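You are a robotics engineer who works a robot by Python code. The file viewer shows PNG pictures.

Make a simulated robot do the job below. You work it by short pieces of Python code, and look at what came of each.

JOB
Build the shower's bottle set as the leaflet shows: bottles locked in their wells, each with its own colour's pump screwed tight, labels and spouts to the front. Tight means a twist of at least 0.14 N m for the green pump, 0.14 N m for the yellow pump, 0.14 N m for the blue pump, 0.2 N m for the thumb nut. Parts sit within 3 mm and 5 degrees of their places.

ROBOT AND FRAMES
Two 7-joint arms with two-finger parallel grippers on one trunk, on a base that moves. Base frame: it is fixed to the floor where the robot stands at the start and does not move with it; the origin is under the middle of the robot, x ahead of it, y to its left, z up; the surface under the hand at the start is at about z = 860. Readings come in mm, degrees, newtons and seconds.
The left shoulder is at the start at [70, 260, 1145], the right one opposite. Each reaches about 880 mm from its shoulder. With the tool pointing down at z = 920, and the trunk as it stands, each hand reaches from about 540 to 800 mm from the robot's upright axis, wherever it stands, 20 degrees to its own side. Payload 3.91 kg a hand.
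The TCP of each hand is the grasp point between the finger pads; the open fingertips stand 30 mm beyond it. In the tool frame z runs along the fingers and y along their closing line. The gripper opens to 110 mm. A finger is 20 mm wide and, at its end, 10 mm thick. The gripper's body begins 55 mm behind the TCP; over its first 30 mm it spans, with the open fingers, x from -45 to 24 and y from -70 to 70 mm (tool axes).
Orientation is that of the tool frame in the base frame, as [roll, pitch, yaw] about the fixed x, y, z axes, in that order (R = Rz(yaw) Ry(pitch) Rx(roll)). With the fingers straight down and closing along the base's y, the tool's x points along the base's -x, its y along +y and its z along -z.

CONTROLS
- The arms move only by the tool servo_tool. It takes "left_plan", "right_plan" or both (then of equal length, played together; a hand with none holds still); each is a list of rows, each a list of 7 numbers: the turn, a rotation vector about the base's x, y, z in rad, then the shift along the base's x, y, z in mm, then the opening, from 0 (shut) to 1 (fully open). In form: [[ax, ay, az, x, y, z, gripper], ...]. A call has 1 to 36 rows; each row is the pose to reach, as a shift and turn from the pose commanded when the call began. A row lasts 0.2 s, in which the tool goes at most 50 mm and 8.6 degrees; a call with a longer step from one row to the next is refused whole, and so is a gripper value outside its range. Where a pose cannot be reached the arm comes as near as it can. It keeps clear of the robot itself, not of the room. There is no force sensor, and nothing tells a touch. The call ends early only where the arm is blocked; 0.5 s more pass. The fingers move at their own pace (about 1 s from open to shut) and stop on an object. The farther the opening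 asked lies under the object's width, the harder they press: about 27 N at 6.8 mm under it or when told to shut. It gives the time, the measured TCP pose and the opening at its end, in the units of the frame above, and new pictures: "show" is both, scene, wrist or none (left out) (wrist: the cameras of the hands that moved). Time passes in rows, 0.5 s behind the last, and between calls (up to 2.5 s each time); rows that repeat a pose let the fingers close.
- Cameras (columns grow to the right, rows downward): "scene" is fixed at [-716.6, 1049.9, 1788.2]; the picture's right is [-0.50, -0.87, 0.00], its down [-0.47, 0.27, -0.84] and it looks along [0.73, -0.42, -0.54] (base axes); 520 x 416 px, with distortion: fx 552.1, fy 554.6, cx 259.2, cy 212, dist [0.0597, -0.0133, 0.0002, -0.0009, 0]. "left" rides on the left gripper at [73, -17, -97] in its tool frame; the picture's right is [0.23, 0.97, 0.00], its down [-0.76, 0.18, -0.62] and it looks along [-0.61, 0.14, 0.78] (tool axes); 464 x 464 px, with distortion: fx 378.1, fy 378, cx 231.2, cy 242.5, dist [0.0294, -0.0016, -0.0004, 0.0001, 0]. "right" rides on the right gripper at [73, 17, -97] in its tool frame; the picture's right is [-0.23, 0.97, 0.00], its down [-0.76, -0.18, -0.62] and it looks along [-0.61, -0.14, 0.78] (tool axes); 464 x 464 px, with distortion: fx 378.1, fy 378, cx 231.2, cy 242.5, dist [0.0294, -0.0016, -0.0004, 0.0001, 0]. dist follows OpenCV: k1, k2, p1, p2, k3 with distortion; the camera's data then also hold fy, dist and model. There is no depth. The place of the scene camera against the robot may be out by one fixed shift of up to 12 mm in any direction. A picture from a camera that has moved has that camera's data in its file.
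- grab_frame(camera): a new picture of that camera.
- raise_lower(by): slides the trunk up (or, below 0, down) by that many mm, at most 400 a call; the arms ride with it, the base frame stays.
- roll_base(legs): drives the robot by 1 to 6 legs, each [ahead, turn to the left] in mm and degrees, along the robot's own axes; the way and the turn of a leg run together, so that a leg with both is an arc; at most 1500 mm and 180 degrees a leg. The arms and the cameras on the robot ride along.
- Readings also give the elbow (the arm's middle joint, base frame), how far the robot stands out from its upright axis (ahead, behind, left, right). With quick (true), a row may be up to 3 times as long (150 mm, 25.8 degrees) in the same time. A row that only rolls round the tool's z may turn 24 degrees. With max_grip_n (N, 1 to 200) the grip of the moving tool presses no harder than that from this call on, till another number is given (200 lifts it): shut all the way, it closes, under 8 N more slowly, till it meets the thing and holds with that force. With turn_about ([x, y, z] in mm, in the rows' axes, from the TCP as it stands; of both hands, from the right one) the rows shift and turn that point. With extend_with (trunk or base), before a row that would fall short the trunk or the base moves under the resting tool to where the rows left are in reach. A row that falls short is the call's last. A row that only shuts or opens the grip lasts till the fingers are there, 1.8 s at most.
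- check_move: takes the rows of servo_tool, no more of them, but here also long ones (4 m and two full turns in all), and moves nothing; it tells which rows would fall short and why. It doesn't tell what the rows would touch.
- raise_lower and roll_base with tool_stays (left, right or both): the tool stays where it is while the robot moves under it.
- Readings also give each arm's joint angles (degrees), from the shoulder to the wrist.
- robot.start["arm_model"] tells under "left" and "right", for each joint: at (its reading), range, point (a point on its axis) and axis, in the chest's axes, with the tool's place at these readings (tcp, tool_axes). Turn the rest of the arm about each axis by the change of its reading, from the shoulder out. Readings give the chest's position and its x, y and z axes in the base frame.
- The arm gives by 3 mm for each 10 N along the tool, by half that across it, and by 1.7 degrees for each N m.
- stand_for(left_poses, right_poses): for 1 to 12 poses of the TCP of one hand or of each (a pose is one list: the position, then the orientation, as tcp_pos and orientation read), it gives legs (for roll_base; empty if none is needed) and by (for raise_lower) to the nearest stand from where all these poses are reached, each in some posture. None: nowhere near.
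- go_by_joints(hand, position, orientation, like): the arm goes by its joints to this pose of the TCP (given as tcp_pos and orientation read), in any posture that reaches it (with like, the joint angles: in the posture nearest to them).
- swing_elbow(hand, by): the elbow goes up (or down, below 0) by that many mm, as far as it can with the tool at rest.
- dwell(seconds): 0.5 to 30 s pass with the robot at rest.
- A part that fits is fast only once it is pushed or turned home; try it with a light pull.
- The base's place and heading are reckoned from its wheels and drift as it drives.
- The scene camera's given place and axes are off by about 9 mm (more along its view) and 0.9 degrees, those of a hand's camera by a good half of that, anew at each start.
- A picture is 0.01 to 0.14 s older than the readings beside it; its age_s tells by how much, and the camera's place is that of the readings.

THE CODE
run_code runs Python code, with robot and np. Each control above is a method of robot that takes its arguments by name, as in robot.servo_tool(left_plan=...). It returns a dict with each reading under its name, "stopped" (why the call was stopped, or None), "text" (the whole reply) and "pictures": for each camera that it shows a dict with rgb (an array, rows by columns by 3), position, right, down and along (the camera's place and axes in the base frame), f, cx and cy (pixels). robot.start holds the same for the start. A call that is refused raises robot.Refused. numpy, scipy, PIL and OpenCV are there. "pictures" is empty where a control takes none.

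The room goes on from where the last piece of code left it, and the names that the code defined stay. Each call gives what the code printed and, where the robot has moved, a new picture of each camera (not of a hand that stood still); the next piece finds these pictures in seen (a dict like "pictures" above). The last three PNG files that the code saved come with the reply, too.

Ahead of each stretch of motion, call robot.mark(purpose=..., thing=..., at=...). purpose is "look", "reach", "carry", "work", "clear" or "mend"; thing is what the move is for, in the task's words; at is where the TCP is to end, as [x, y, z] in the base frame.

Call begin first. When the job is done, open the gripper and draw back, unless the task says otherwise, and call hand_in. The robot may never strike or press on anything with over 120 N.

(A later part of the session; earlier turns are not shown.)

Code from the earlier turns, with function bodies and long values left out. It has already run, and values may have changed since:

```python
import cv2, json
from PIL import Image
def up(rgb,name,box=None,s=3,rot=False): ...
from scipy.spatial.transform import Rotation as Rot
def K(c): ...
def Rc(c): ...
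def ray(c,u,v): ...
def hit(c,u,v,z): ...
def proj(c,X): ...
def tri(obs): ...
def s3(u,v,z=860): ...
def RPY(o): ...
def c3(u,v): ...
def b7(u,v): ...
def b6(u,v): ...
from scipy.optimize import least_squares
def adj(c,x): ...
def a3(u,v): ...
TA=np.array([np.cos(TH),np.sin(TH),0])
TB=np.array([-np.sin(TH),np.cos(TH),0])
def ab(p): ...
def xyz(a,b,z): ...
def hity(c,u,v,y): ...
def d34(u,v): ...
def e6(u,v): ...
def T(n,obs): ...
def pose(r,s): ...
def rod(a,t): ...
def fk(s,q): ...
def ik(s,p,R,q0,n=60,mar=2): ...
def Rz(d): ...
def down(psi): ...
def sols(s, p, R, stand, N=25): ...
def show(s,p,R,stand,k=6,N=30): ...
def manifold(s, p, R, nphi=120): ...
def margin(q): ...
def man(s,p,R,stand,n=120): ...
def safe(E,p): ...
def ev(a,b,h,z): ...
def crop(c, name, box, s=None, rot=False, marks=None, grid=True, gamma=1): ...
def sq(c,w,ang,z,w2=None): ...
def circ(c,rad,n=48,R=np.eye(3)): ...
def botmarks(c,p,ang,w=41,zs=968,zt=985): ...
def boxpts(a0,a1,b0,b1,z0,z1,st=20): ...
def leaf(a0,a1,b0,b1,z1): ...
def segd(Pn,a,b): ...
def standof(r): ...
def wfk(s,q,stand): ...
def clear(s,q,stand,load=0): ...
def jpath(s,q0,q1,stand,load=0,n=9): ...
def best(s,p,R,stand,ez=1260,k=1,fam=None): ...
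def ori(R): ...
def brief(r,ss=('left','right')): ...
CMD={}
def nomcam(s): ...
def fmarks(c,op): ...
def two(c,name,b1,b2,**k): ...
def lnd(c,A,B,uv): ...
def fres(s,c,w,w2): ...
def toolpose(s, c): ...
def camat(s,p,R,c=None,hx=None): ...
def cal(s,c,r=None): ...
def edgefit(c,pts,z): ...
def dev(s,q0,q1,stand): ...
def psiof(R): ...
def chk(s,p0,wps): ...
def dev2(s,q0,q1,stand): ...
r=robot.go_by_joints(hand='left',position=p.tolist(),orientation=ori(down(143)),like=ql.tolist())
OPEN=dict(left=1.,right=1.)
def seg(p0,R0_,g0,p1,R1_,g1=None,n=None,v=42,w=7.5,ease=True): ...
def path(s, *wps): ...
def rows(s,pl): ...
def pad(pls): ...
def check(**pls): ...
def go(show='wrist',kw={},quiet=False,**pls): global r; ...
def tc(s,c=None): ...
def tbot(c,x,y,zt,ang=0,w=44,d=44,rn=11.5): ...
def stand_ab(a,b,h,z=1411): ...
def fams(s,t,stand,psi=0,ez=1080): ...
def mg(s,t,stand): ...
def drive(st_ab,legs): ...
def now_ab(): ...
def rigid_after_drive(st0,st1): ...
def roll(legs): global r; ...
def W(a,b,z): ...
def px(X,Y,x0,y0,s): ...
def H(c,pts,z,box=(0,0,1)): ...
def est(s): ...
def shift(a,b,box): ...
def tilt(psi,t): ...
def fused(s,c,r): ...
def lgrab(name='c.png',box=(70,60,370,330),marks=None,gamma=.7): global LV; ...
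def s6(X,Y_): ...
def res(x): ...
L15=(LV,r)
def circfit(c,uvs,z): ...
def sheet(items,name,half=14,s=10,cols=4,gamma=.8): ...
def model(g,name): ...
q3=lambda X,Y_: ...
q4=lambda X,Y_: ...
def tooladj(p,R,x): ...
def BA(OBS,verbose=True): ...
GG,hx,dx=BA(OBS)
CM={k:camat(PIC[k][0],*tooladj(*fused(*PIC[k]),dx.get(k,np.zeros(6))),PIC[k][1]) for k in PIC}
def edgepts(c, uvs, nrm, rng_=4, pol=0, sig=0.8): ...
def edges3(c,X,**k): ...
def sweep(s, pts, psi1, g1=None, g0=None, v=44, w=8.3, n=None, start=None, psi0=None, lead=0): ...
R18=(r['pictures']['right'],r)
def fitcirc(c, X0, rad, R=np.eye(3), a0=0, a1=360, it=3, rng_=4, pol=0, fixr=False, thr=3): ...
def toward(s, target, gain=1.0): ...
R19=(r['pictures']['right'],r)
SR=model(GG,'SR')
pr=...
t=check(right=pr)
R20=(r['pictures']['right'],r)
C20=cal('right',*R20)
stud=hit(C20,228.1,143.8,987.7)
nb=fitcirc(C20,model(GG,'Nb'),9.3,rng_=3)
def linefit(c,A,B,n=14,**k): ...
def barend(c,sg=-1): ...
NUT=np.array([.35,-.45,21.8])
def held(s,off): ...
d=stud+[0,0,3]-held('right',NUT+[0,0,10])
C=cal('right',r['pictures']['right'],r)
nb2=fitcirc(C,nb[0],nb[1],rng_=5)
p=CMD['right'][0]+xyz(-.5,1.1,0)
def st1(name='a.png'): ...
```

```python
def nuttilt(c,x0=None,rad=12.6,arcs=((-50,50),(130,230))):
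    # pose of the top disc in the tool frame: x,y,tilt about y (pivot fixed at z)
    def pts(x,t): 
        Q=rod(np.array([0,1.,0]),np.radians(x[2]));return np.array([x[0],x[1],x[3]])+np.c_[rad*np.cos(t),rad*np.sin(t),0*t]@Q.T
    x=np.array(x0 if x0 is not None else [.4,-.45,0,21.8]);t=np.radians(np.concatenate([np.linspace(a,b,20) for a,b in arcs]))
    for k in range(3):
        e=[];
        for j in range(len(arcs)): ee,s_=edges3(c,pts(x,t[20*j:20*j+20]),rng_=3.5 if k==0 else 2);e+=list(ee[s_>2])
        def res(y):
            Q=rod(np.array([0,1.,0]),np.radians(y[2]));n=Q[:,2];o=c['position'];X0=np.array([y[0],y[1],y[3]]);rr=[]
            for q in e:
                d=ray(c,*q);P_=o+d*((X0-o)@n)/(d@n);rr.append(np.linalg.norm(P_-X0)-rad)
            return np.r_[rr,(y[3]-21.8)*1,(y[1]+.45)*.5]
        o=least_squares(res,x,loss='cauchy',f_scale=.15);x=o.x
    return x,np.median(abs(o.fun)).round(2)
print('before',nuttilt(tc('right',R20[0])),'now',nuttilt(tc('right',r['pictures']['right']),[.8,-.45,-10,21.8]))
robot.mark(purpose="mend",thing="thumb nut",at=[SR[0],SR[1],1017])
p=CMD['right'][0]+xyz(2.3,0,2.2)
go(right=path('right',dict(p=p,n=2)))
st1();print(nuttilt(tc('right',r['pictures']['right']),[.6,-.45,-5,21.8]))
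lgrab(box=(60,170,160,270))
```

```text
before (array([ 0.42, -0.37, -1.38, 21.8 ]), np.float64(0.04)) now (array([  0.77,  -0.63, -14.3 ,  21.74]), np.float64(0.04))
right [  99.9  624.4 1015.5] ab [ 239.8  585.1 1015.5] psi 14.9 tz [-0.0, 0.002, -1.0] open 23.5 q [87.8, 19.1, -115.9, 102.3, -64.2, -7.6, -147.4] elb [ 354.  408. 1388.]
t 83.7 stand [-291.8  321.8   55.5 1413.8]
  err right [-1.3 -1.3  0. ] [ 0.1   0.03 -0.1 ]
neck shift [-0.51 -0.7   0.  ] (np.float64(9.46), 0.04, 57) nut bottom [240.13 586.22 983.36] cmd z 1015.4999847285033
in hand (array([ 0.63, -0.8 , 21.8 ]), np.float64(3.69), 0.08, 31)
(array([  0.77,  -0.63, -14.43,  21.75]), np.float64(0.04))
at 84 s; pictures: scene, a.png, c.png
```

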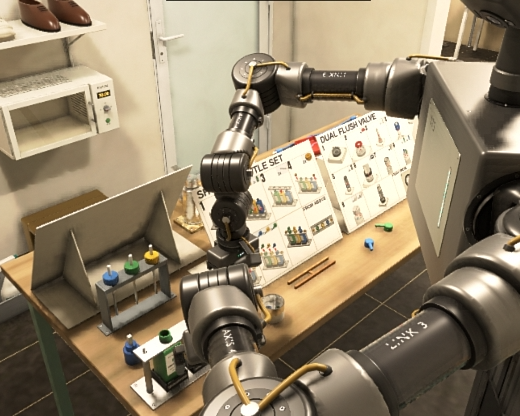

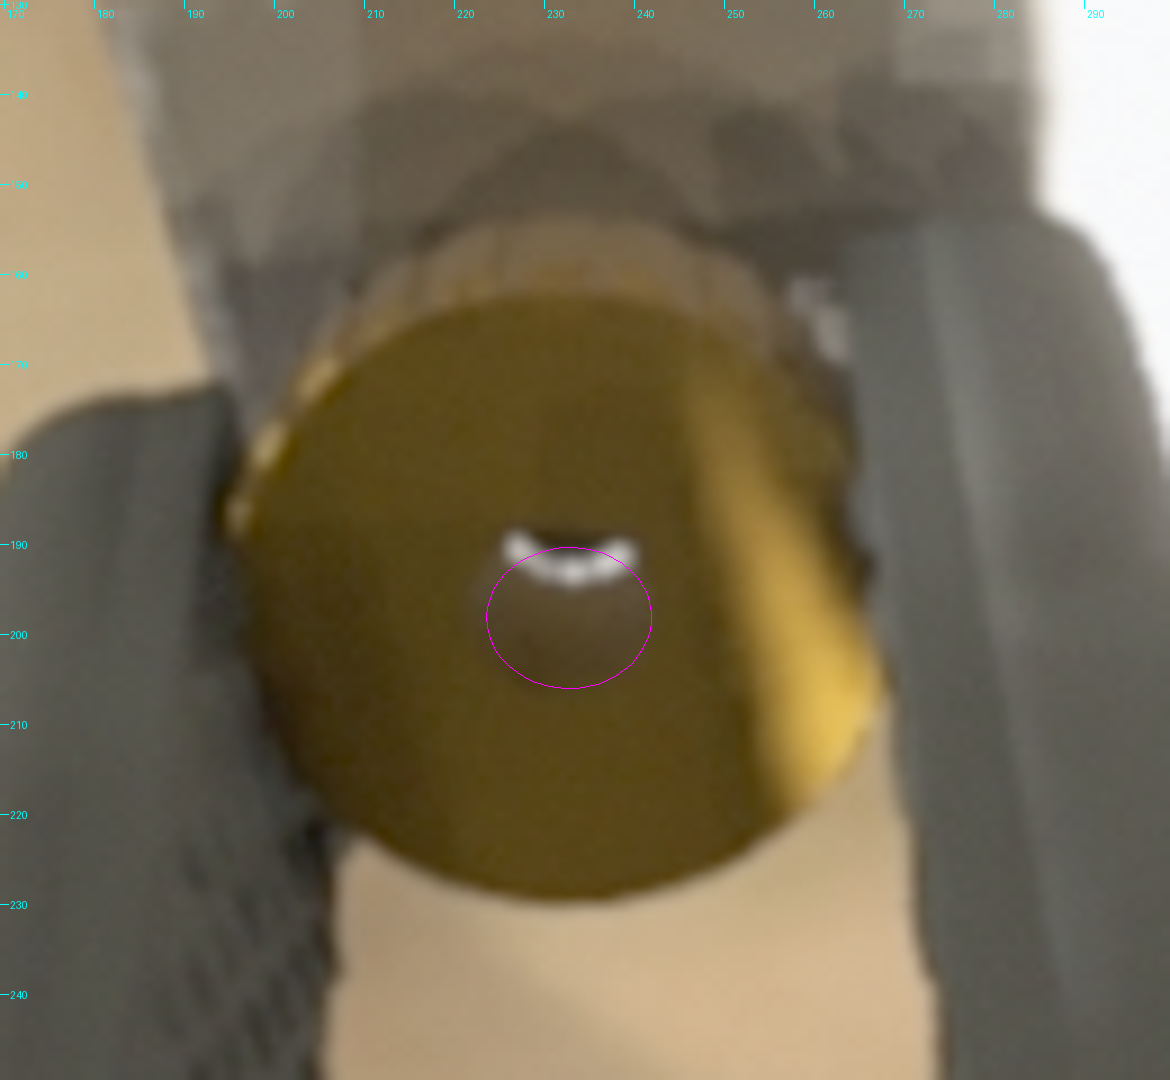

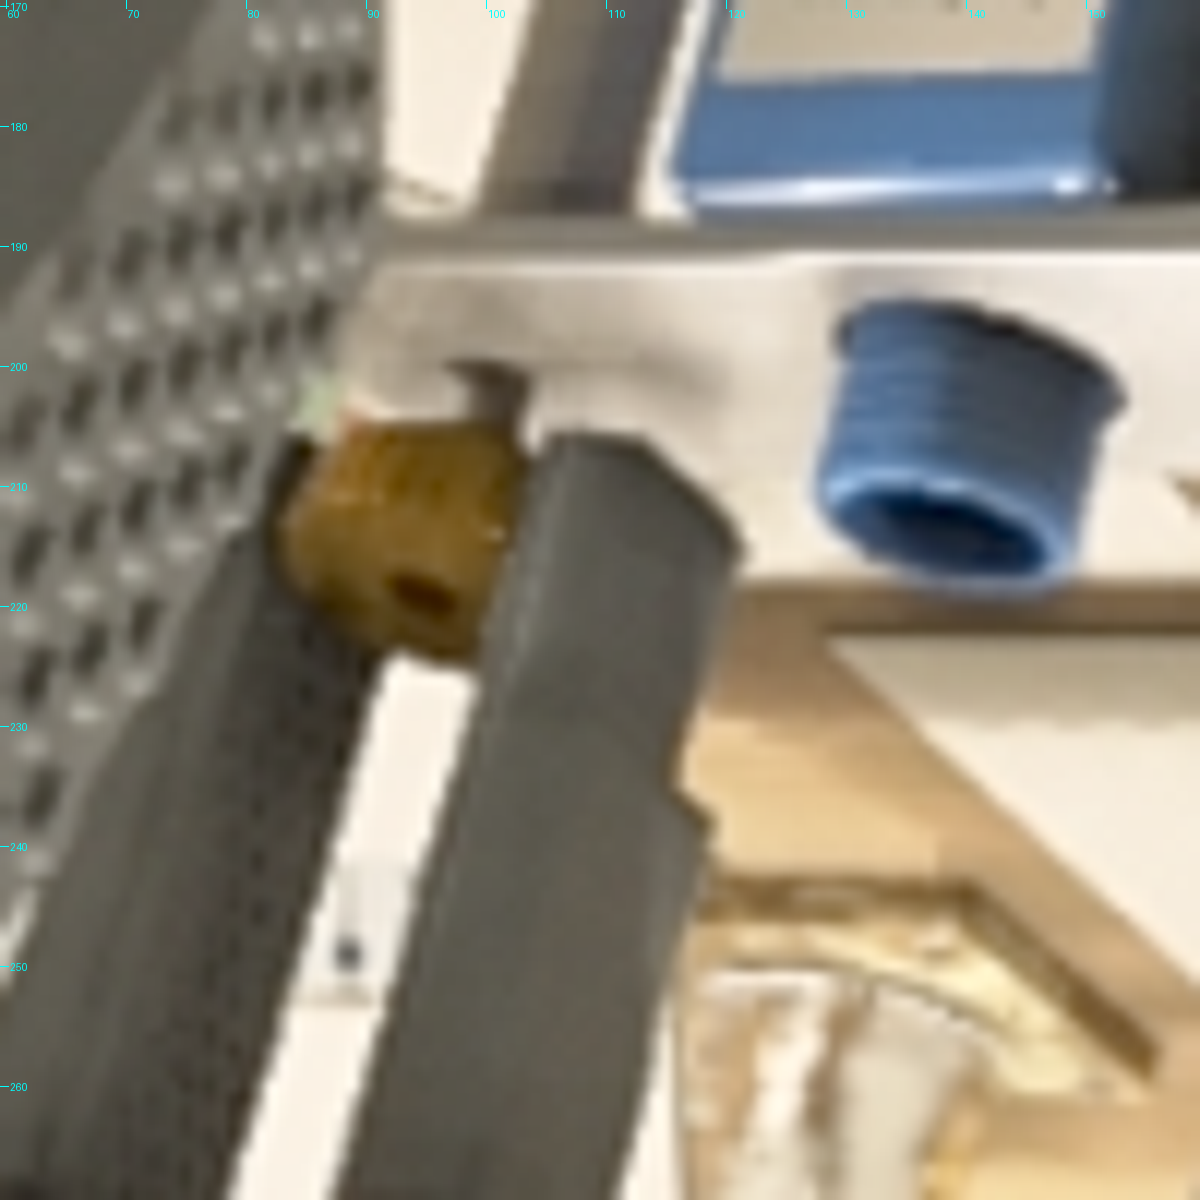

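```python
go(right=path('right',dict(g=29/110,now=True,n=1)))
c=tc('right',r['pictures']['right']);C=cal('right',r['pictures']['right'],r)
nb2=fitcirc(C,nb[0],nb[1],rng_=5);print(ab(nb2[0]-nb[0]),ab(est('right')))
crop(c,'a.png',(170,130,300,250),marks=[proj(c,circ(NUT,3.25)),proj(c,circ(NUT,12.7))],gamma=.6)
lgrab(box=(60,170,160,270))
```

```text
right [ 100.   624.7 1015.5] ab [ 240.   585.4 1015.5] psi 14.9 tz [-0.0, 0.002, -1.0] open 28.6 q [87.8, 19.0, -115.9, 102.3, -64.3, -7.6, -147.4] elb [ 354.  408. 1388.]
t 84.2 stand [-291.6  322.    55.5 1413.9]
  err right [-1.2 -1.   0. ] [ 0.1   0.03 -0.1 ]
[-0.65 -0.79  0.  ] [ 240.22  586.13 1015.26]
at 84 s; pictures: scene, right, a.png, c.png
```

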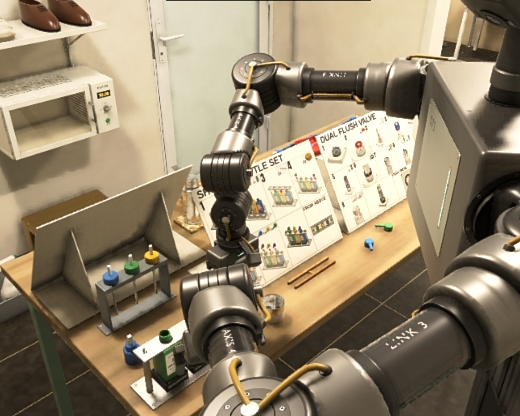

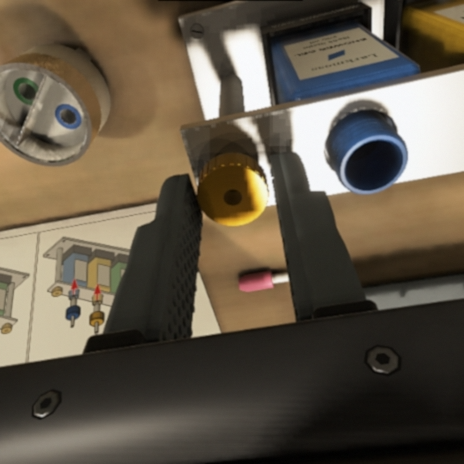

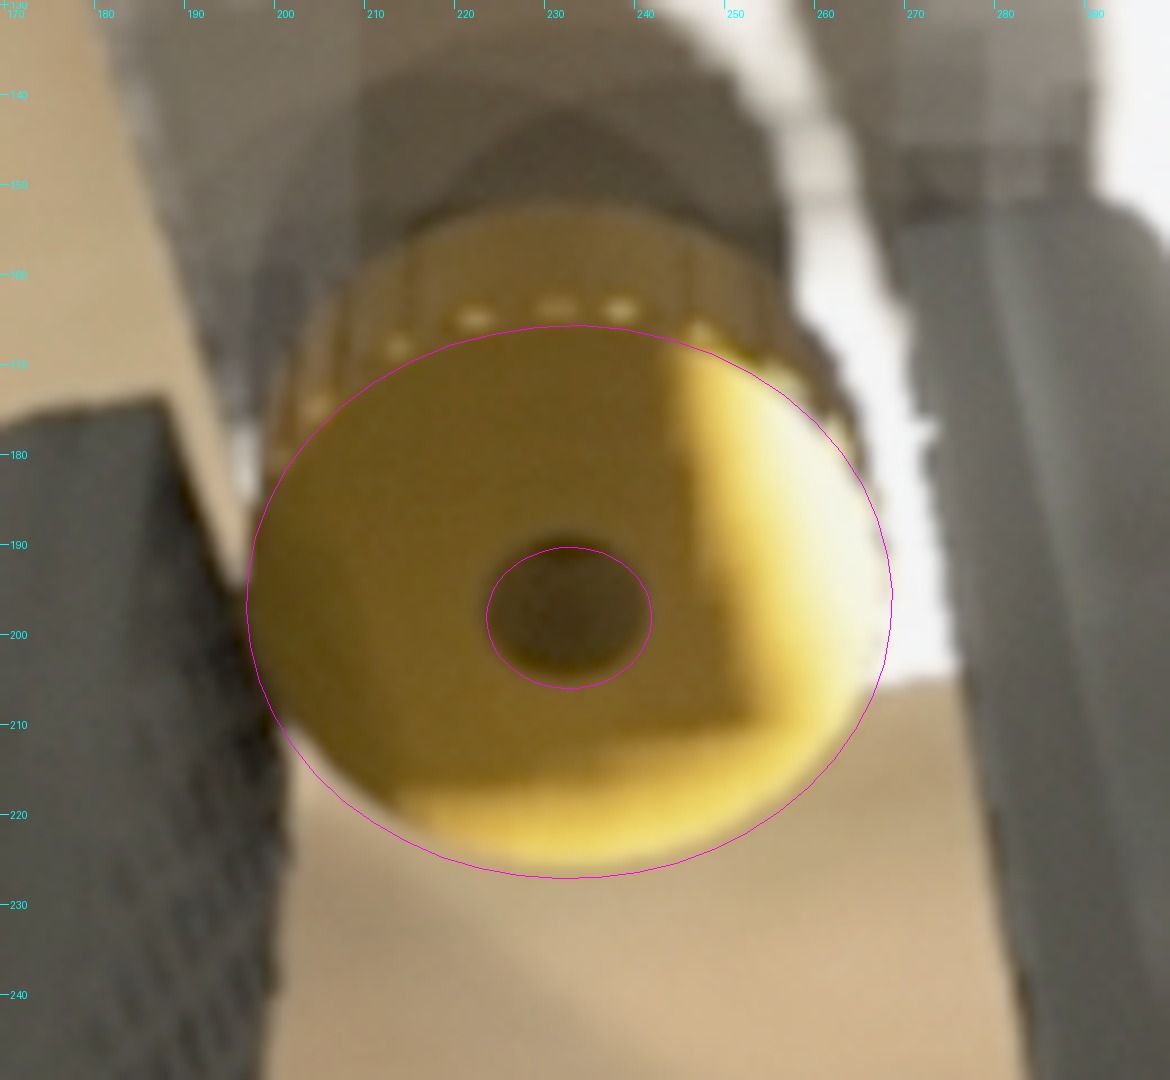

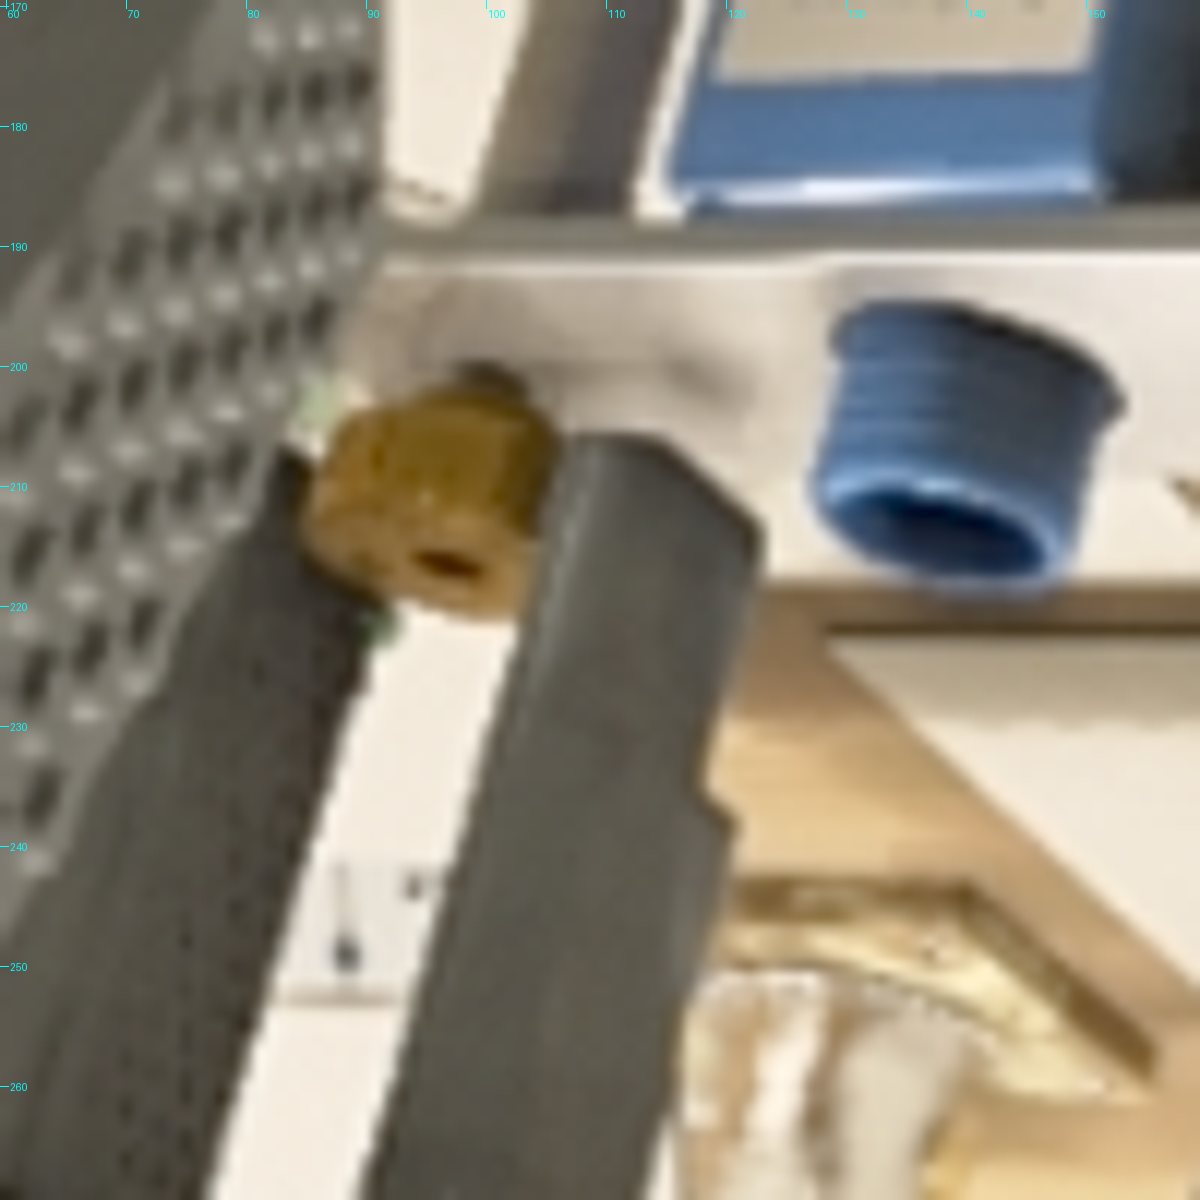

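```python
R21=(r['pictures']['right'],r);L21=(LV,r);CL=CM['L15']
print(shift(L15[0],LV,(230,80,350,130)),shift(L15[0],LV,(120,120,170,180)))
print(proj(CL,[SR,SR+[0,0,10],SR+TA*10,SR+TB*10,SR-[0,0,13]]))
X,e=tri([(C,232.7,196.8),(CL,96.7,216.4)]);print(ab(X),e)
X2,e=tri([(C20,*proj(tc('right',R20[0]),NUT)),(CL,86.3,252.8)]);print(ab(X2),e,ab(fused('right',*R20)[0]+fused('right',*R20)[1]@NUT))
for z in(22,24,26): print(z,fitcirc(c,hit(c,232.7,196.8,z),12.6,a0=110,a1=250),fitcirc(c,hit(c,232.7,196.8,z),3.2,rng_=2))
print(ab(tri([(C20,228.1,143.8),(CL,98.1,210.5)])[0]))
```

```text
(-0.25, 0.0, 0.92) (-0.25, 0.0, 0.98)
[[ 98.31 211.16]
 [ 95.96 219.36]
 [103.2  215.4 ]
 [106.43 211.17]
 [101.29 200.73]]
[239.3  586.12 993.74] [array([0.9, 0.7]), array([-0.3, -0.2])]
[ 237.16  588.51 1037.49] [array([-0.3, -0.2]), array([0.1, 0.1])] [ 238.55  588.36 1035.4 ]
22 (array([ 0.61, -0.36, 22.  ]), np.float64(12.34), 0.04, 59) (array([ 0.72, -0.51, 22.  ]), np.float64(3.24), 0.04, 60)
24 (array([-0.61, -0.63, 24.  ]), np.float64(12.56), 0.04, 59) (array([-0.48, -0.78, 24.  ]), np.float64(3.29), 0.04, 60)
26 (array([-1.82, -0.9 , 26.  ]), np.float64(12.77), 0.04, 59) (array([-1.7 , -1.05, 26.  ]), np.float64(3.35), 0.04, 60)
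[239.42 586.23 986.76]
at 84 s; pictures: none, as the robot has not moved
```

```python
def roll_rows(p0,psi0,dpsi,dz,g,step=23.5,p1=None):
    n=int(np.ceil(abs(dpsi)/step));p1=p0 if p1 is None else p1
    return [(p0+(p1-p0)*i/n+[0,0,dz*i/n],down(psi0+dpsi*i/n),g) for i in range(1,n+1)]
PSI=dict(right=psiof(CMD['right'][1]))
robot.mark(purpose="work",thing="thumb nut",at=[SR[0],SR[1],1007])
p=CMD['right'][0]+xyz(-.3,0,-.5);ps=psiof(CMD['right'][1])
pr=[(p,down(ps),OPEN['right']),(p,down(ps),0)]+roll_rows(p-[0,0,.7],ps,-308,-2.0,0)
print(check(right=pr))
go(right=pr,kw=dict(max_grip_n=15))
c=tc('right',r['pictures']['right']);print(ab(est('right')))
crop(c,'a.png',(170,130,300,250),marks=[proj(c,circ([.6,-.4,22],3.25)),proj(c,circ([.6,-.4,22],12.35))],gamma=.6)
lgrab(box=(60,170,160,270))
```

```text
right hand would fall short: row 11, 12, 13, 14, 15, 16 (row 11: joint 3, 7 at its end (1 is at the shoulder); short by 1.0 mm and 126.0 degrees; another posture of the arm reaches the last pose; with extend_with the robot looks for a place from which the rows are in reach)
right [  99.1  624.9 1013.9] ab [ 239.2  585.8 1013.9] psi 67.0 tz [0.0, 0.006, -1.0] open 23.8 q [81.9, 20.9, -107.1, 100.7, -71.4, -11.2, 157.5] elb [ 355.  393. 1360.]
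t 88.3 stand [-292.3  322.7   55.5 1417.9]
  err right [-1.8 -0.7  1.6] [ 0.32 -0.03  0.  ]
[ 239.16  586.56 1013.38]
at 88 s; pictures: scene, right, a.png, c.png
```

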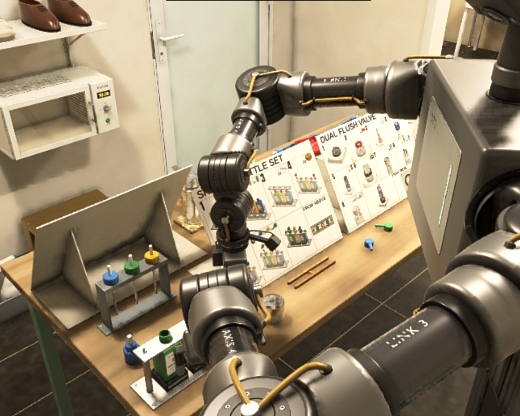

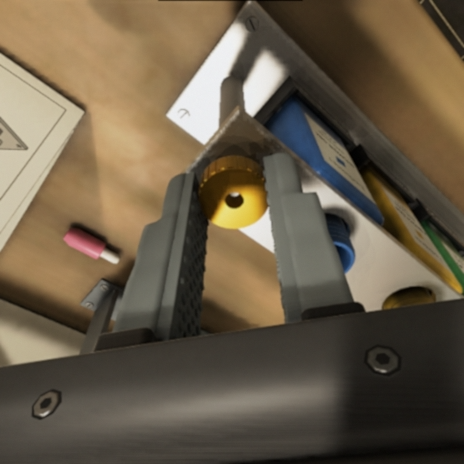

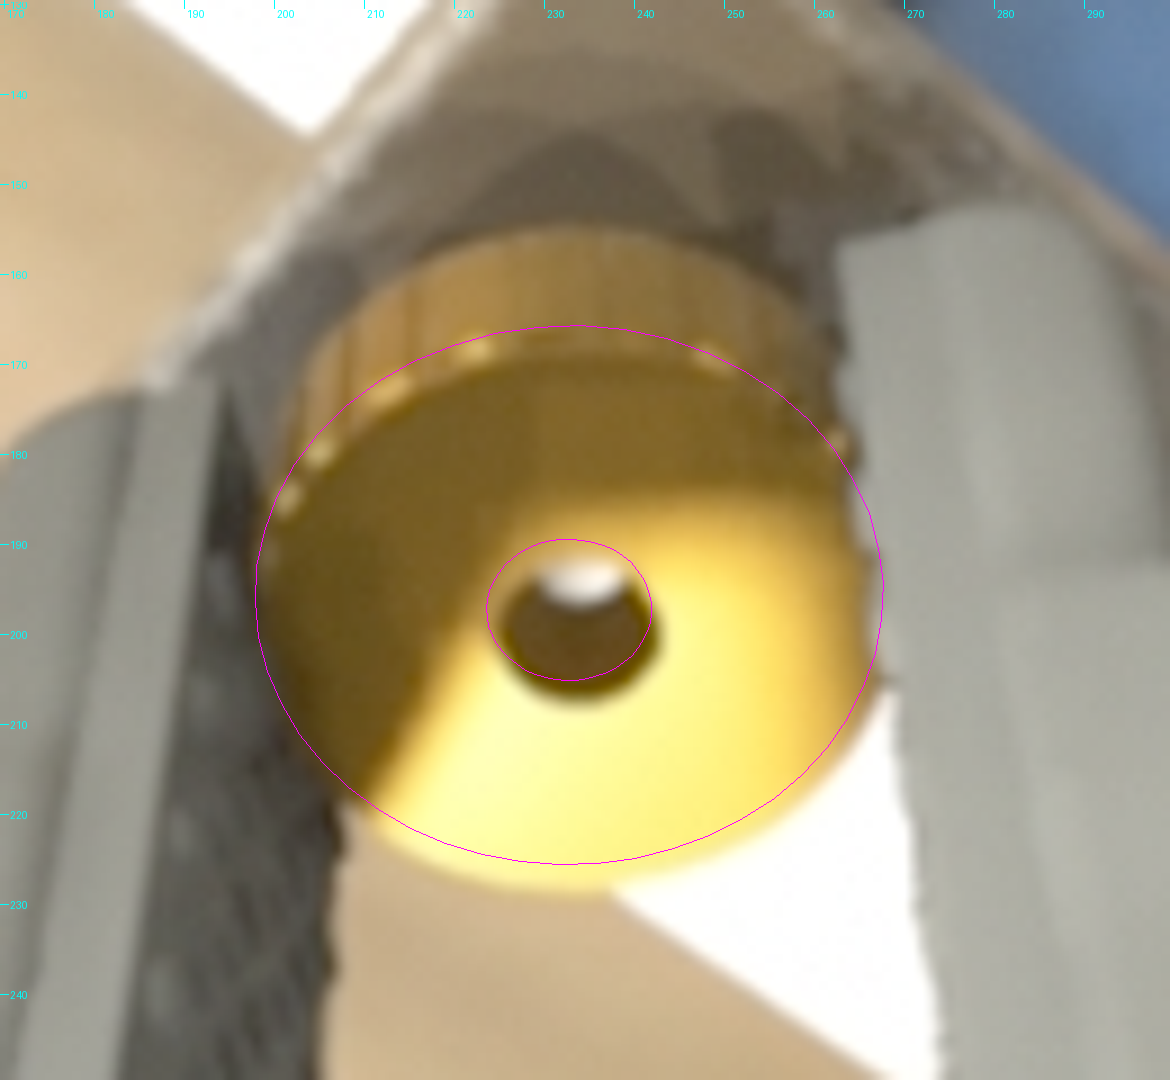

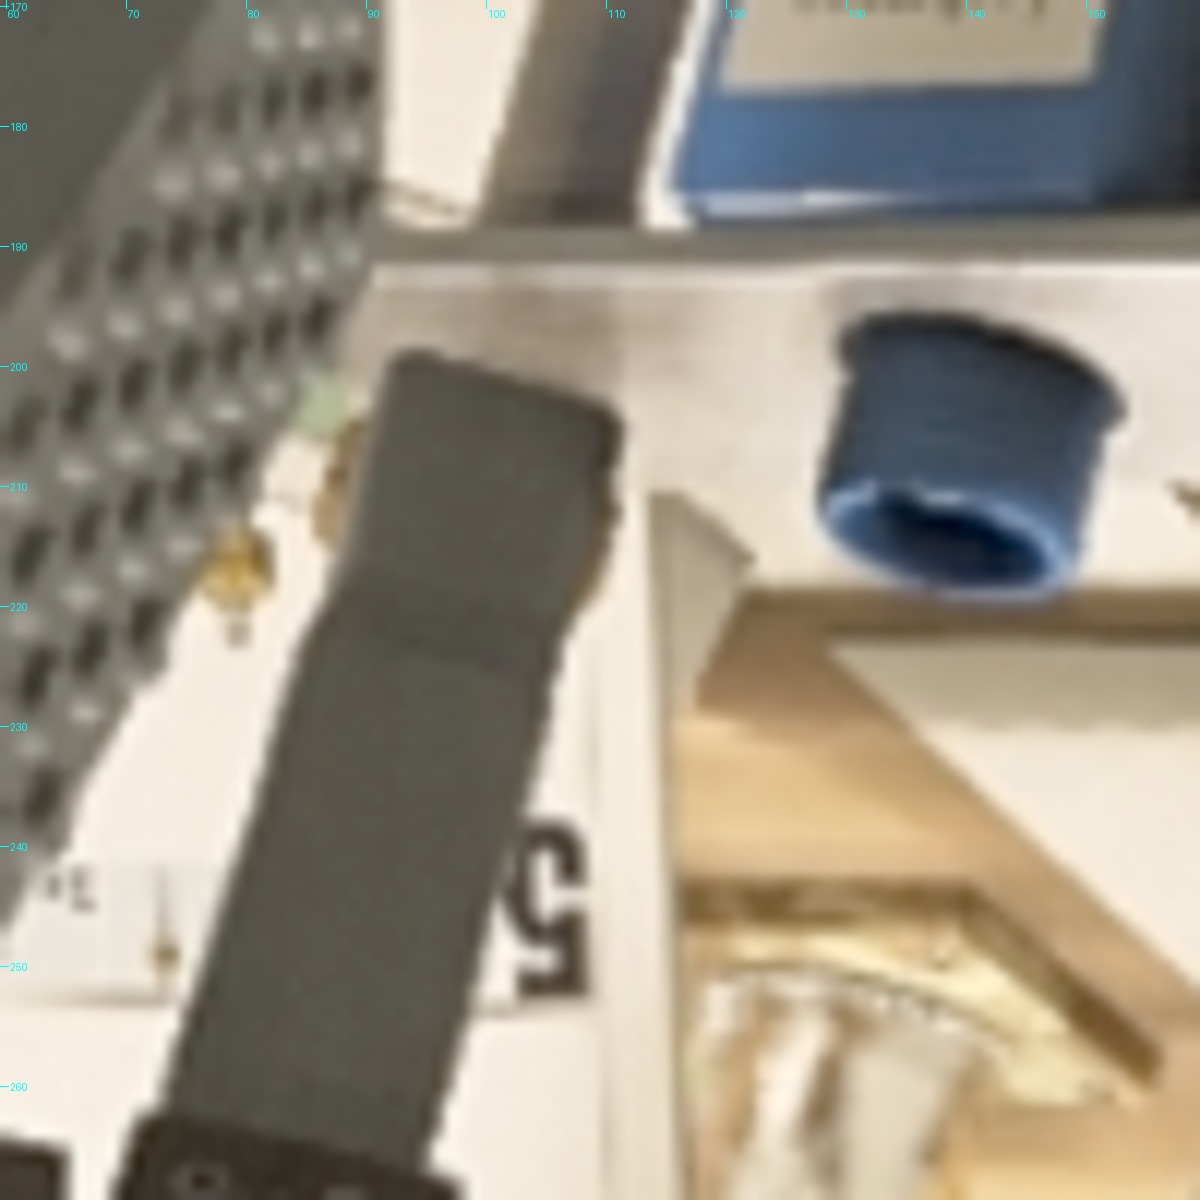

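```python
def rows(s,pl):
    p0,R0_=CMD[s];out=[];prev=np.zeros(3)
    for p,R,g in pl:
        v=Rot.from_matrix(R@R0_.T).as_rotvec();n=np.linalg.norm(v)
        if n>1e-6:
            c=[v*(1+2*np.pi*k/n) for k in(-1,0,1)];v=min(c,key=lambda x:np.linalg.norm(x-prev))
        prev=v;out.append(list(map(float,np.r_[v,p-p0,np.clip(g,0,1)])))
    return out
p=CMD['right'][0];ps=psiof(CMD['right'][1])
pr=[(p,down(ps),32/110)]+roll_rows(p,ps,316,0,32/110)
t=check(right=pr);print(t)
go(right=pr)
def nutview(x0=(.6,-.4,23)):
    c=tc('right',r['pictures']['right']);print('tcp',ab(est('right')))
    o=fitcirc(c,x0,12.35,a0=120,a1=240,rng_=7);o2=fitcirc(c,o[0],12.35,a0=-60,a1=60,rng_=2,fixr=True);print(o,o2)
    a=crop(c,None,(180,140,290,240),s=7,marks=[proj(c,circ([.6,-.4,22],3.25)),proj(c,circ([.6,-.4,22],12.35))],gamma=.6)
    lgrab(None);print('L shift',shift(L15[0],LV,(120,120,170,180)))
    b=crop(LV,None,(75,180,135,235),s=12,gamma=.7,marks=[proj(CL,[SR+[0,0,k] for k in(-13,10)])]+[proj(CL,SR+[0,0,k]) for k in(-13,-3,2,7)])
    im=Image.new('RGB',(a.width+b.width,700));im.paste(a,(0,0));im.paste(b,(a.width,0));im.save('a.png')
nutview()
```

```text
every row is in reach
right [  99.4  626.8 1013.2] ab [ 239.9  587.5 1013.2] psi 23.0 tz [0.0, 0.004, -1.0] open 31.9 q [94.7, 15.3, -127.1, 103.8, -54.0, -3.9, -151.7] elb [ 342.  425. 1422.]
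t 92.0 stand [-291.3  322.7   55.5 1405.8]
  err right [-1.5  1.2  0.9] [ 0.22 -0.01  0.  ]
tcp [ 240.31  587.52 1012.66]
(array([11.92,  0.95, 23.  ]), np.float64(21.17), 0.2, 33) (array([18.05, -1.67, 23.  ]), 12.35, 0.19, 26)
L shift (-0.25, 0.25, 0.98)
at 92 s; pictures: scene, right, a.png
```

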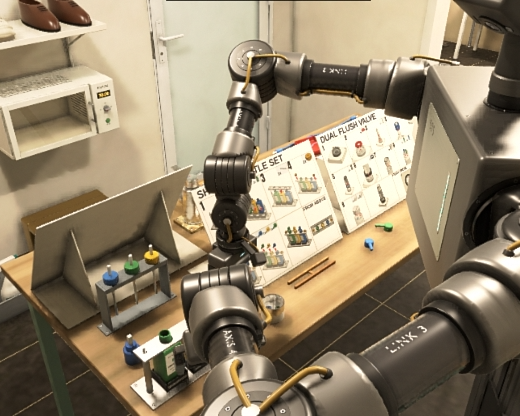

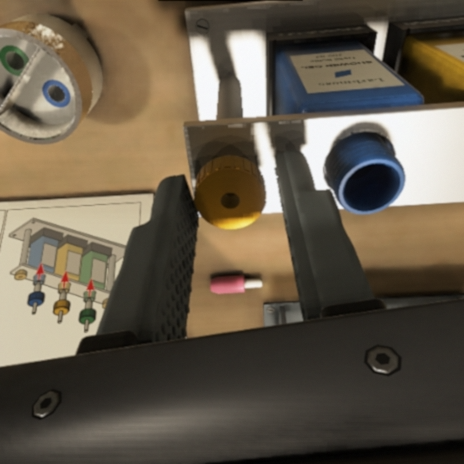

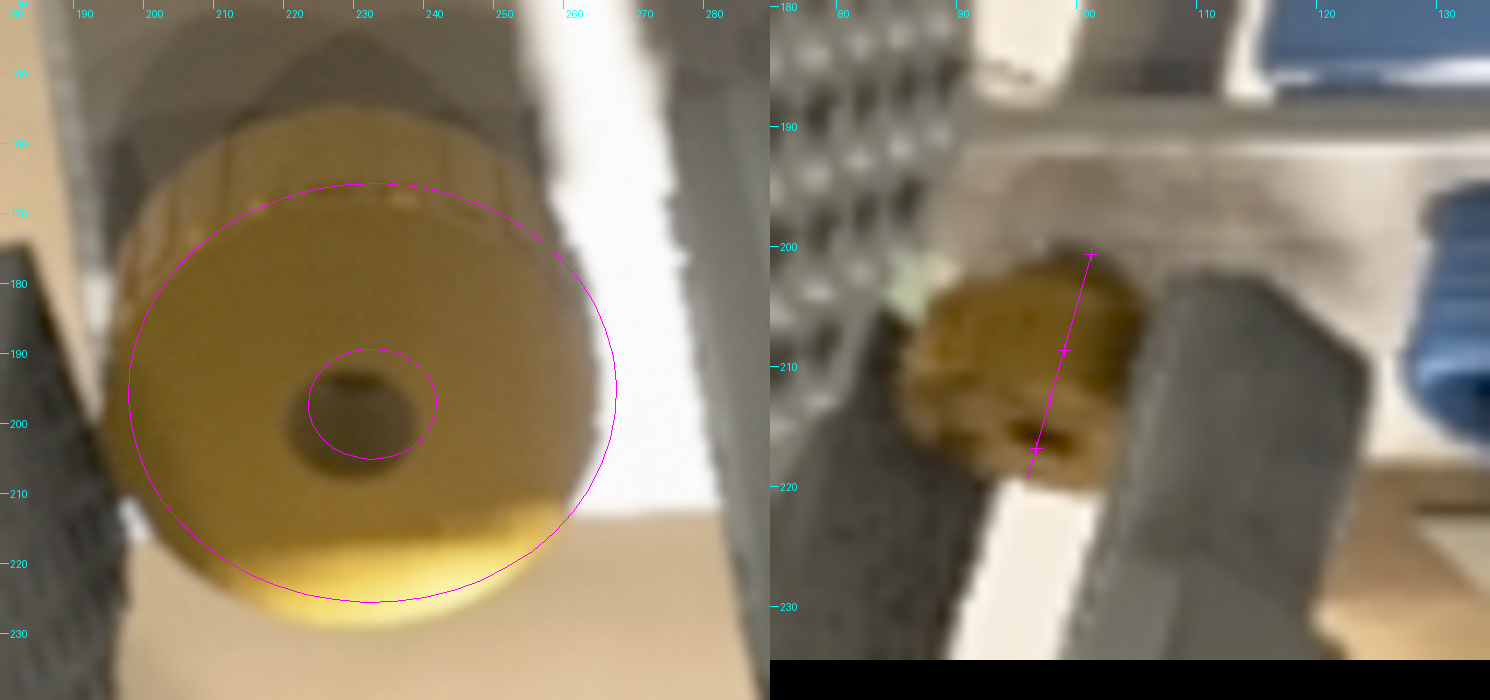

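```python
robot.mark(purpose="work",thing="thumb nut",at=[SR[0],SR[1],1007])
def stroke(s,dz,dpsi=-320,gopen=32/110,back=True,dp=np.zeros(3),grip=None,quiet=False):
    p=CMD[s][0]+dp;ps=psiof(CMD[s][1]);pr=[]
    if np.abs(dp).max()>0: pr+=[(p,down(ps),OPEN[s])]
    pr+=[(p,down(ps),0)]+roll_rows(p,ps,dpsi,dz,0);p2=p+[0,0,dz]
    if back: pr+=[(p2,down(ps+dpsi),gopen)]+roll_rows(p2,ps+dpsi,-dpsi,0,gopen)
    return go(kw=dict(max_grip_n=grip) if grip else {},quiet=quiet,**{s:pr})
stroke('right',-1.3,dp=xyz(0,-.4,0))
nutview()
```

```text
right [  98.6  624.4 1012.2] ab [ 238.6  585.4 1012.2] psi 23.1 tz [0.0, 0.004, -1.0] open 32.0 q [95.8, 15.7, -126.9, 105.3, -54.3, -3.5, -150.9] elb [ 345.  426. 1417.]
t 99.7 stand [-292.1  321.3   55.5 1397.4]
  err right [-2.4 -0.8  1.2] [ 0.22 -0.01  0.1 ]
tcp [ 238.57  585.11 1011.74]
Traceback (most recent call last):
  File "code81", line 10, in <module>
    nutview()
    ~~~~~~~^^
  File "code80", line 16, in nutview
    o=fitcirc(c,x0,12.35,a0=120,a1=240,rng_=7);o2=fitcirc(c,o[0],12.35,a0=-60,a1=60,rng_=2,fixr=True);print(o,o2)
                                                  ~~~~~~~^^^^^^^^^^^^^^^^^^^^^^^^^^^^^^^^^^^^^^^^^^^^
  File "code71", line 9, in fitcirc
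    o=least_squares(lambda x:np.linalg.norm(Q-x[:2],axis=1)-(rad if fixr else x[2]),[X[0],X[1],rad],loss='cauchy',f_scale=.2);X[:2]=o.x[:2];rad=rad if fixr else o.x[2]
  File "code71", line 9, in <lambda>
    o=least_squares(lambda x:np.linalg.norm(Q-x[:2],axis=1)-(rad if fixr else x[2]),[X[0],X[1],rad],loss='cauchy',f_scale=.2);X[:2]=o.x[:2];rad=rad if fixr else o.x[2]
                                            ~^~~~~~
ValueError: operands could not be broadcast together with shapes (0,) (2,)
at 100 s; pictures: scene
```

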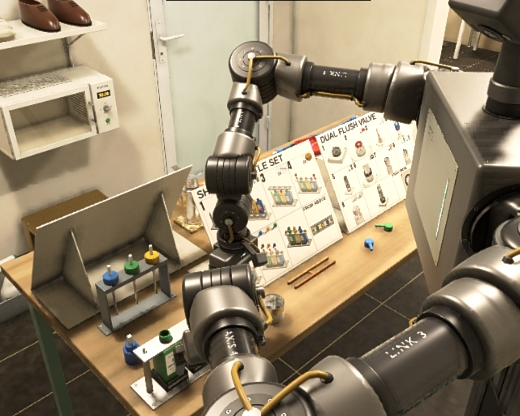

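```python
def nutview(x0=None,ax=None,box=(75,180,135,235)):
    c=tc('right',r['pictures']['right']);print('tcp',ab(est('right')))
    a=crop(c,None,(180,140,290,240),s=7,marks=[proj(c,circ([.6,-.4,22],3.25)),proj(c,circ([.6,-.4,22],12.35))],gamma=.6)
    lgrab(None);print('L shift',shift(L15[0],LV,(120,120,170,180)))
    b=crop(LV,None,box,s=12,gamma=.7,marks=[proj(CL,[SR+[0,0,k] for k in(-13,10)])]+[proj(CL,SR+[0,0,k]) for k in(-13,-3,2,7)])
    im=Image.new('RGB',(a.width+b.width,700));im.paste(a,(0,0));im.paste(b,(a.width,0));im.save('a.png')
nutview()
```

```text
tcp [ 238.57  585.11 1011.74]
L shift (0.0, 0.0, 0.98)
at 100 s; pictures: a.png
```

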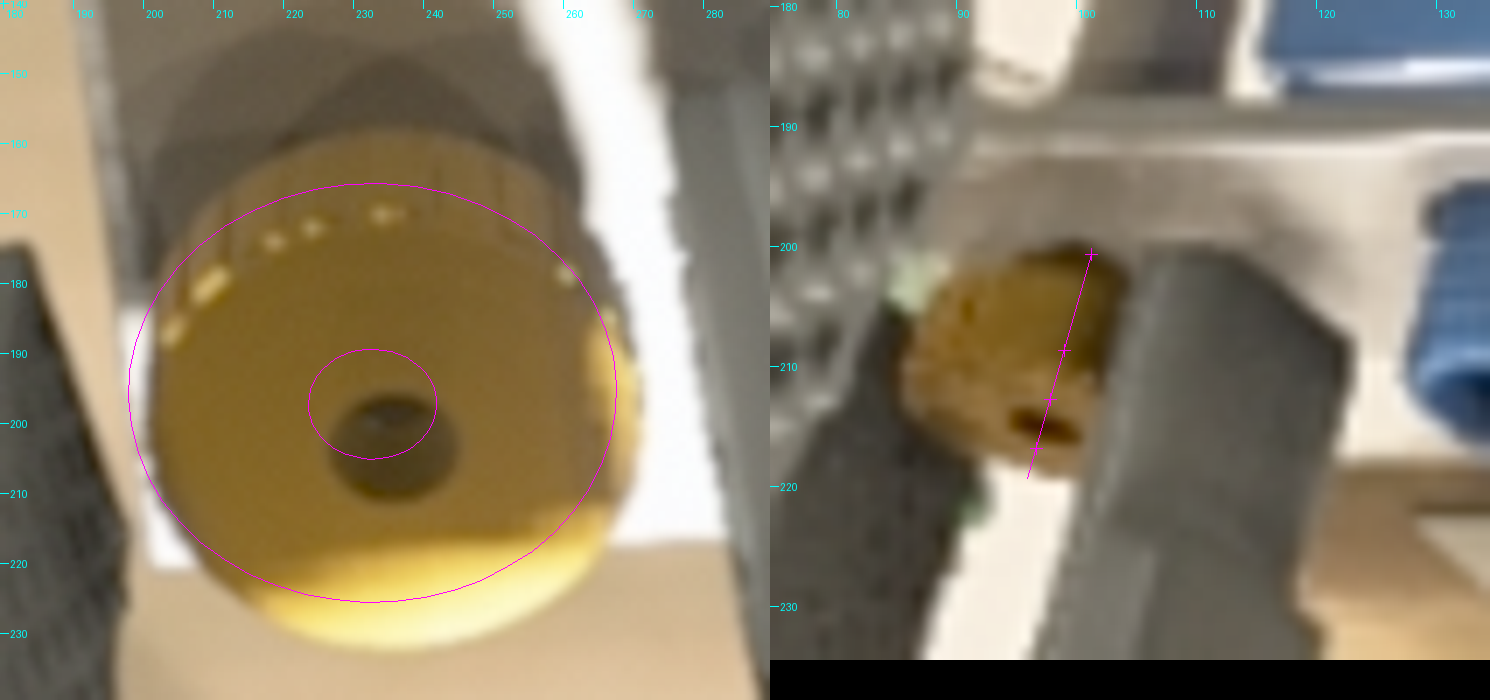

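```python
def holeL(ref):
    # darkest blob near ref in the left view, corrected for camera shift
    sh=shift(L15[0],LV,(120,120,170,180));g=np.asarray(LV['rgb']).astype(float).sum(2);u,v=int(round(ref[0])),int(round(ref[1]))
    w=g[v-3:v+4,u-4:u+5];w=np.clip(np.percentile(w,35)-w,0,None);yy,xx=np.mgrid[v-3:v+4,u-4:u+5]
    return np.array([(w*xx).sum()/w.sum()-sh[0],(w*yy).sum()/w.sum()-sh[1]])
ref=holeL((97.4,215));print(ref)
for k in range(5):
    stroke('right',-.8 if k<2 else -.9,dp=xyz(.5,.2,0) if k==0 else np.zeros(3),quiet=True)
    lgrab(None);ref=holeL(ref+[.2,-.7]);print(k,ref,ab(est('right')),CMD['right'][0][2].round(1),r['right_joint angles'],r['chest position'][2])
    if r['stopped']: break
nutview()
```

```text
[ 97.34 214.96]
0 [ 97.78 213.9 ] [ 239.98  585.94 1010.27] 1010.2 [101.0, 10.9, -137.4, 105.7, -43.7, -0.6, -148.1] 1397.1
1 [ 98.35 213.07] [ 240.36  585.6  1008.98] 1009.4 [99.9, 11.9, -136.0, 105.5, -45.0, -1.5, -148.6] 1399.1
2 [ 99.1  211.89] [ 240.51  587.2  1009.06] 1008.5 [100.2, 11.2, -137.0, 105.2, -43.9, -1.1, -148.4] 1400.6
3 [100.07 210.73] [ 239.58  586.85 1006.79] 1007.6 [96.2, 14.7, -128.7, 104.5, -52.4, -2.9, -151.0] 1396.1
4 [101.73 208.97] [ 239.88  586.02 1007.11] 1006.7 [101.6, 9.4, -140.4, 105.4, -40.2, -0.6, -147.3] 1400.1
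tcp [ 239.88  586.02 1007.11]
L shift (-0.25, 0.25, 0.98)
at 137 s; pictures: scene, right, a.png
```

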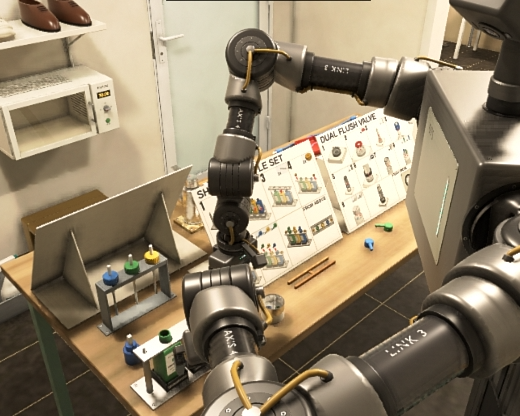

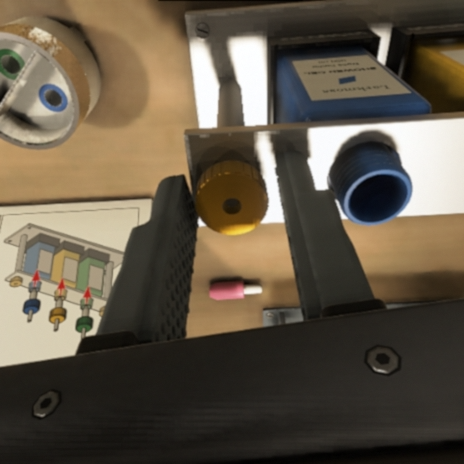

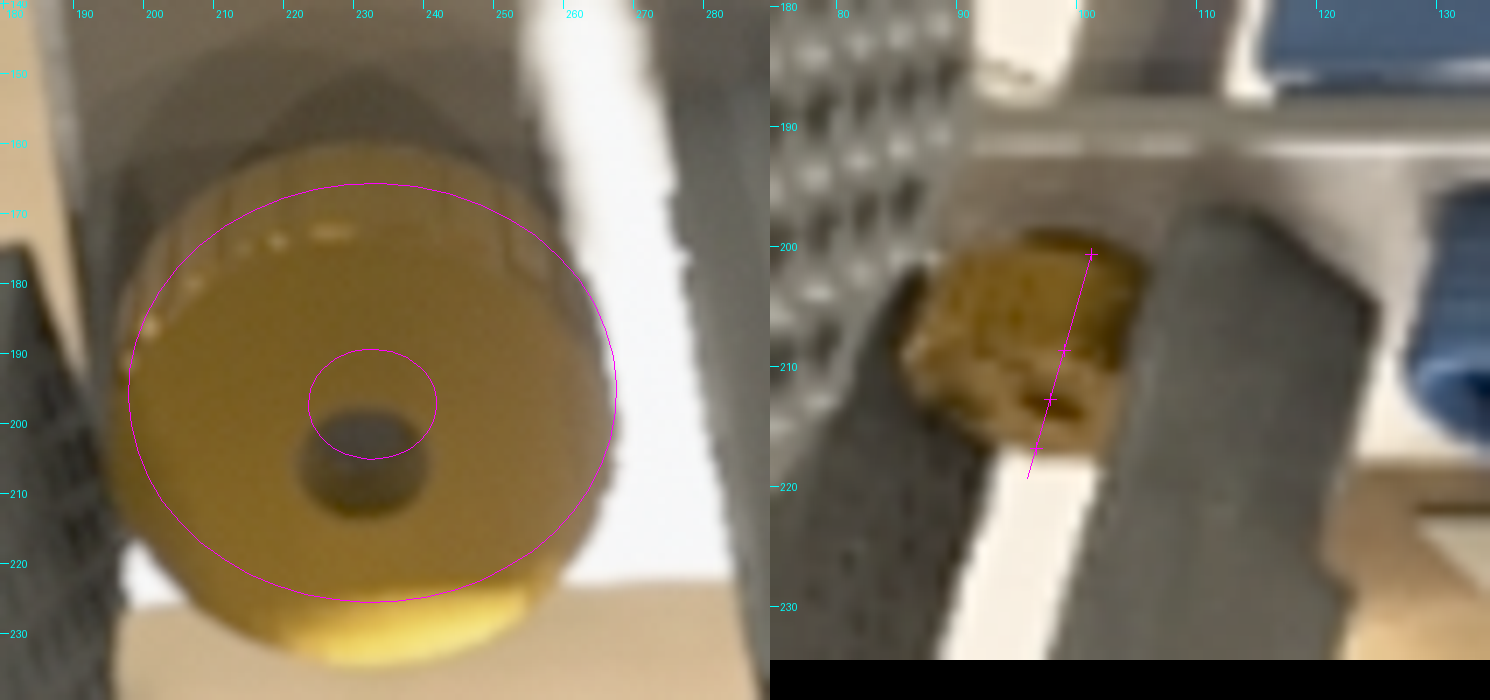

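```python
print('nut on table',ab(tri([(cal('right',*R18),244.5,148.2),(cal('right',*R19),237.6,196.9)])[0]))
def yawerr(s='right'):
    a=psiof(pose(r,s)[1]);b=psiof(toolpose(s,r['pictures'][s])[1]);c_=psiof(CMD[s][1]);f=lambda x:round((x-c_+180)%360-180,2);return f(a),f(b)
print('free',yawerr())
p=CMD['right'][0]+[0,0,1.];ps=psiof(CMD['right'][1])
go(right=[(p,down(ps),OPEN['right']),(p,down(ps),0)]+roll_rows(p,ps,-30,0,0,step=10),kw=dict(max_grip_n=18))
print('loaded',yawerr());RA=(r['pictures']['right'],r)
go(right=[(p,CMD['right'][1],32/110)])
print('released',yawerr());RB=(r['pictures']['right'],r)
def imgrot(a,b,s='right',z=900):
    # rotation of the hand between two pictures, from far background features
    g=lambda c:cv2.cvtColor(np.asarray(c['rgb']).astype(np.uint8),cv2.COLOR_RGB2GRAY)
    m=np.zeros((464,464),np.uint8);m[5:300,5:459]=255;m[140:,60:390]=0
    p0=cv2.goodFeaturesToTrack(g(a[0]),150,.01,6,mask=m);p1,ok,_=cv2.calcOpticalFlowPyrLK(g(a[0]),g(b[0]),p0,None,winSize=(15,15));k=ok[:,0]==1
    C=cal(s,*a);A=np.array([hit(C,*q,z)[:2] for q in p0[k,0]]);B=np.array([hit(C,*q,z)[:2] for q in p1[k,0]])
    M,inl=cv2.estimateAffinePartial2D(A.astype(np.float32),B.astype(np.float32),method=cv2.LMEDS);return round(-np.degrees(np.arctan2(M[1,0],M[0,0])),3),int(inl.sum())
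print('turn on release',imgrot(RA,RB))
nutview()
```

```text
nut on table [197.67 221.51 868.15]
free (np.float64(0.4), np.float64(0.48))
right [ 100.2  624.9 1007.6] ab [ 240.2  585.5 1007.6] psi -6.7 tz [-0.002, 0.0, -1.0] open 23.8 q [94.1, 16.2, -125.1, 104.1, -56.0, -3.9, -122.3] elb [ 345.  421. 1406.]
t 139.1 stand [-290.9  320.7   55.5 1397.5]
  err right [-1.2 -0.6 -0.1] [0.01 0.1  0.3 ]
loaded (np.float64(0.3), np.float64(0.21))
right [  98.6  625.1 1007.3] ab [ 238.7  586.1 1007.3] psi -7.0 tz [-0.002, 0.0, -1.0] open 31.9 q [94.1, 16.1, -125.1, 104.1, -56.0, -4.0, -122.2] elb [ 345.  421. 1406.]
t 139.8 stand [-291.1  321.1   55.5 1397.5]
  err right [-2.8 -0.4 -0.4] [ 0.01  0.1  -0.  ]
released (np.float64(0.0), np.float64(0.15))
turn on release (np.float64(0.01), 120)
tcp [ 239.37  585.93 1007.16]
L shift (-0.25, 0.25, 0.98)
at 140 s; pictures: scene, right, a.png
```

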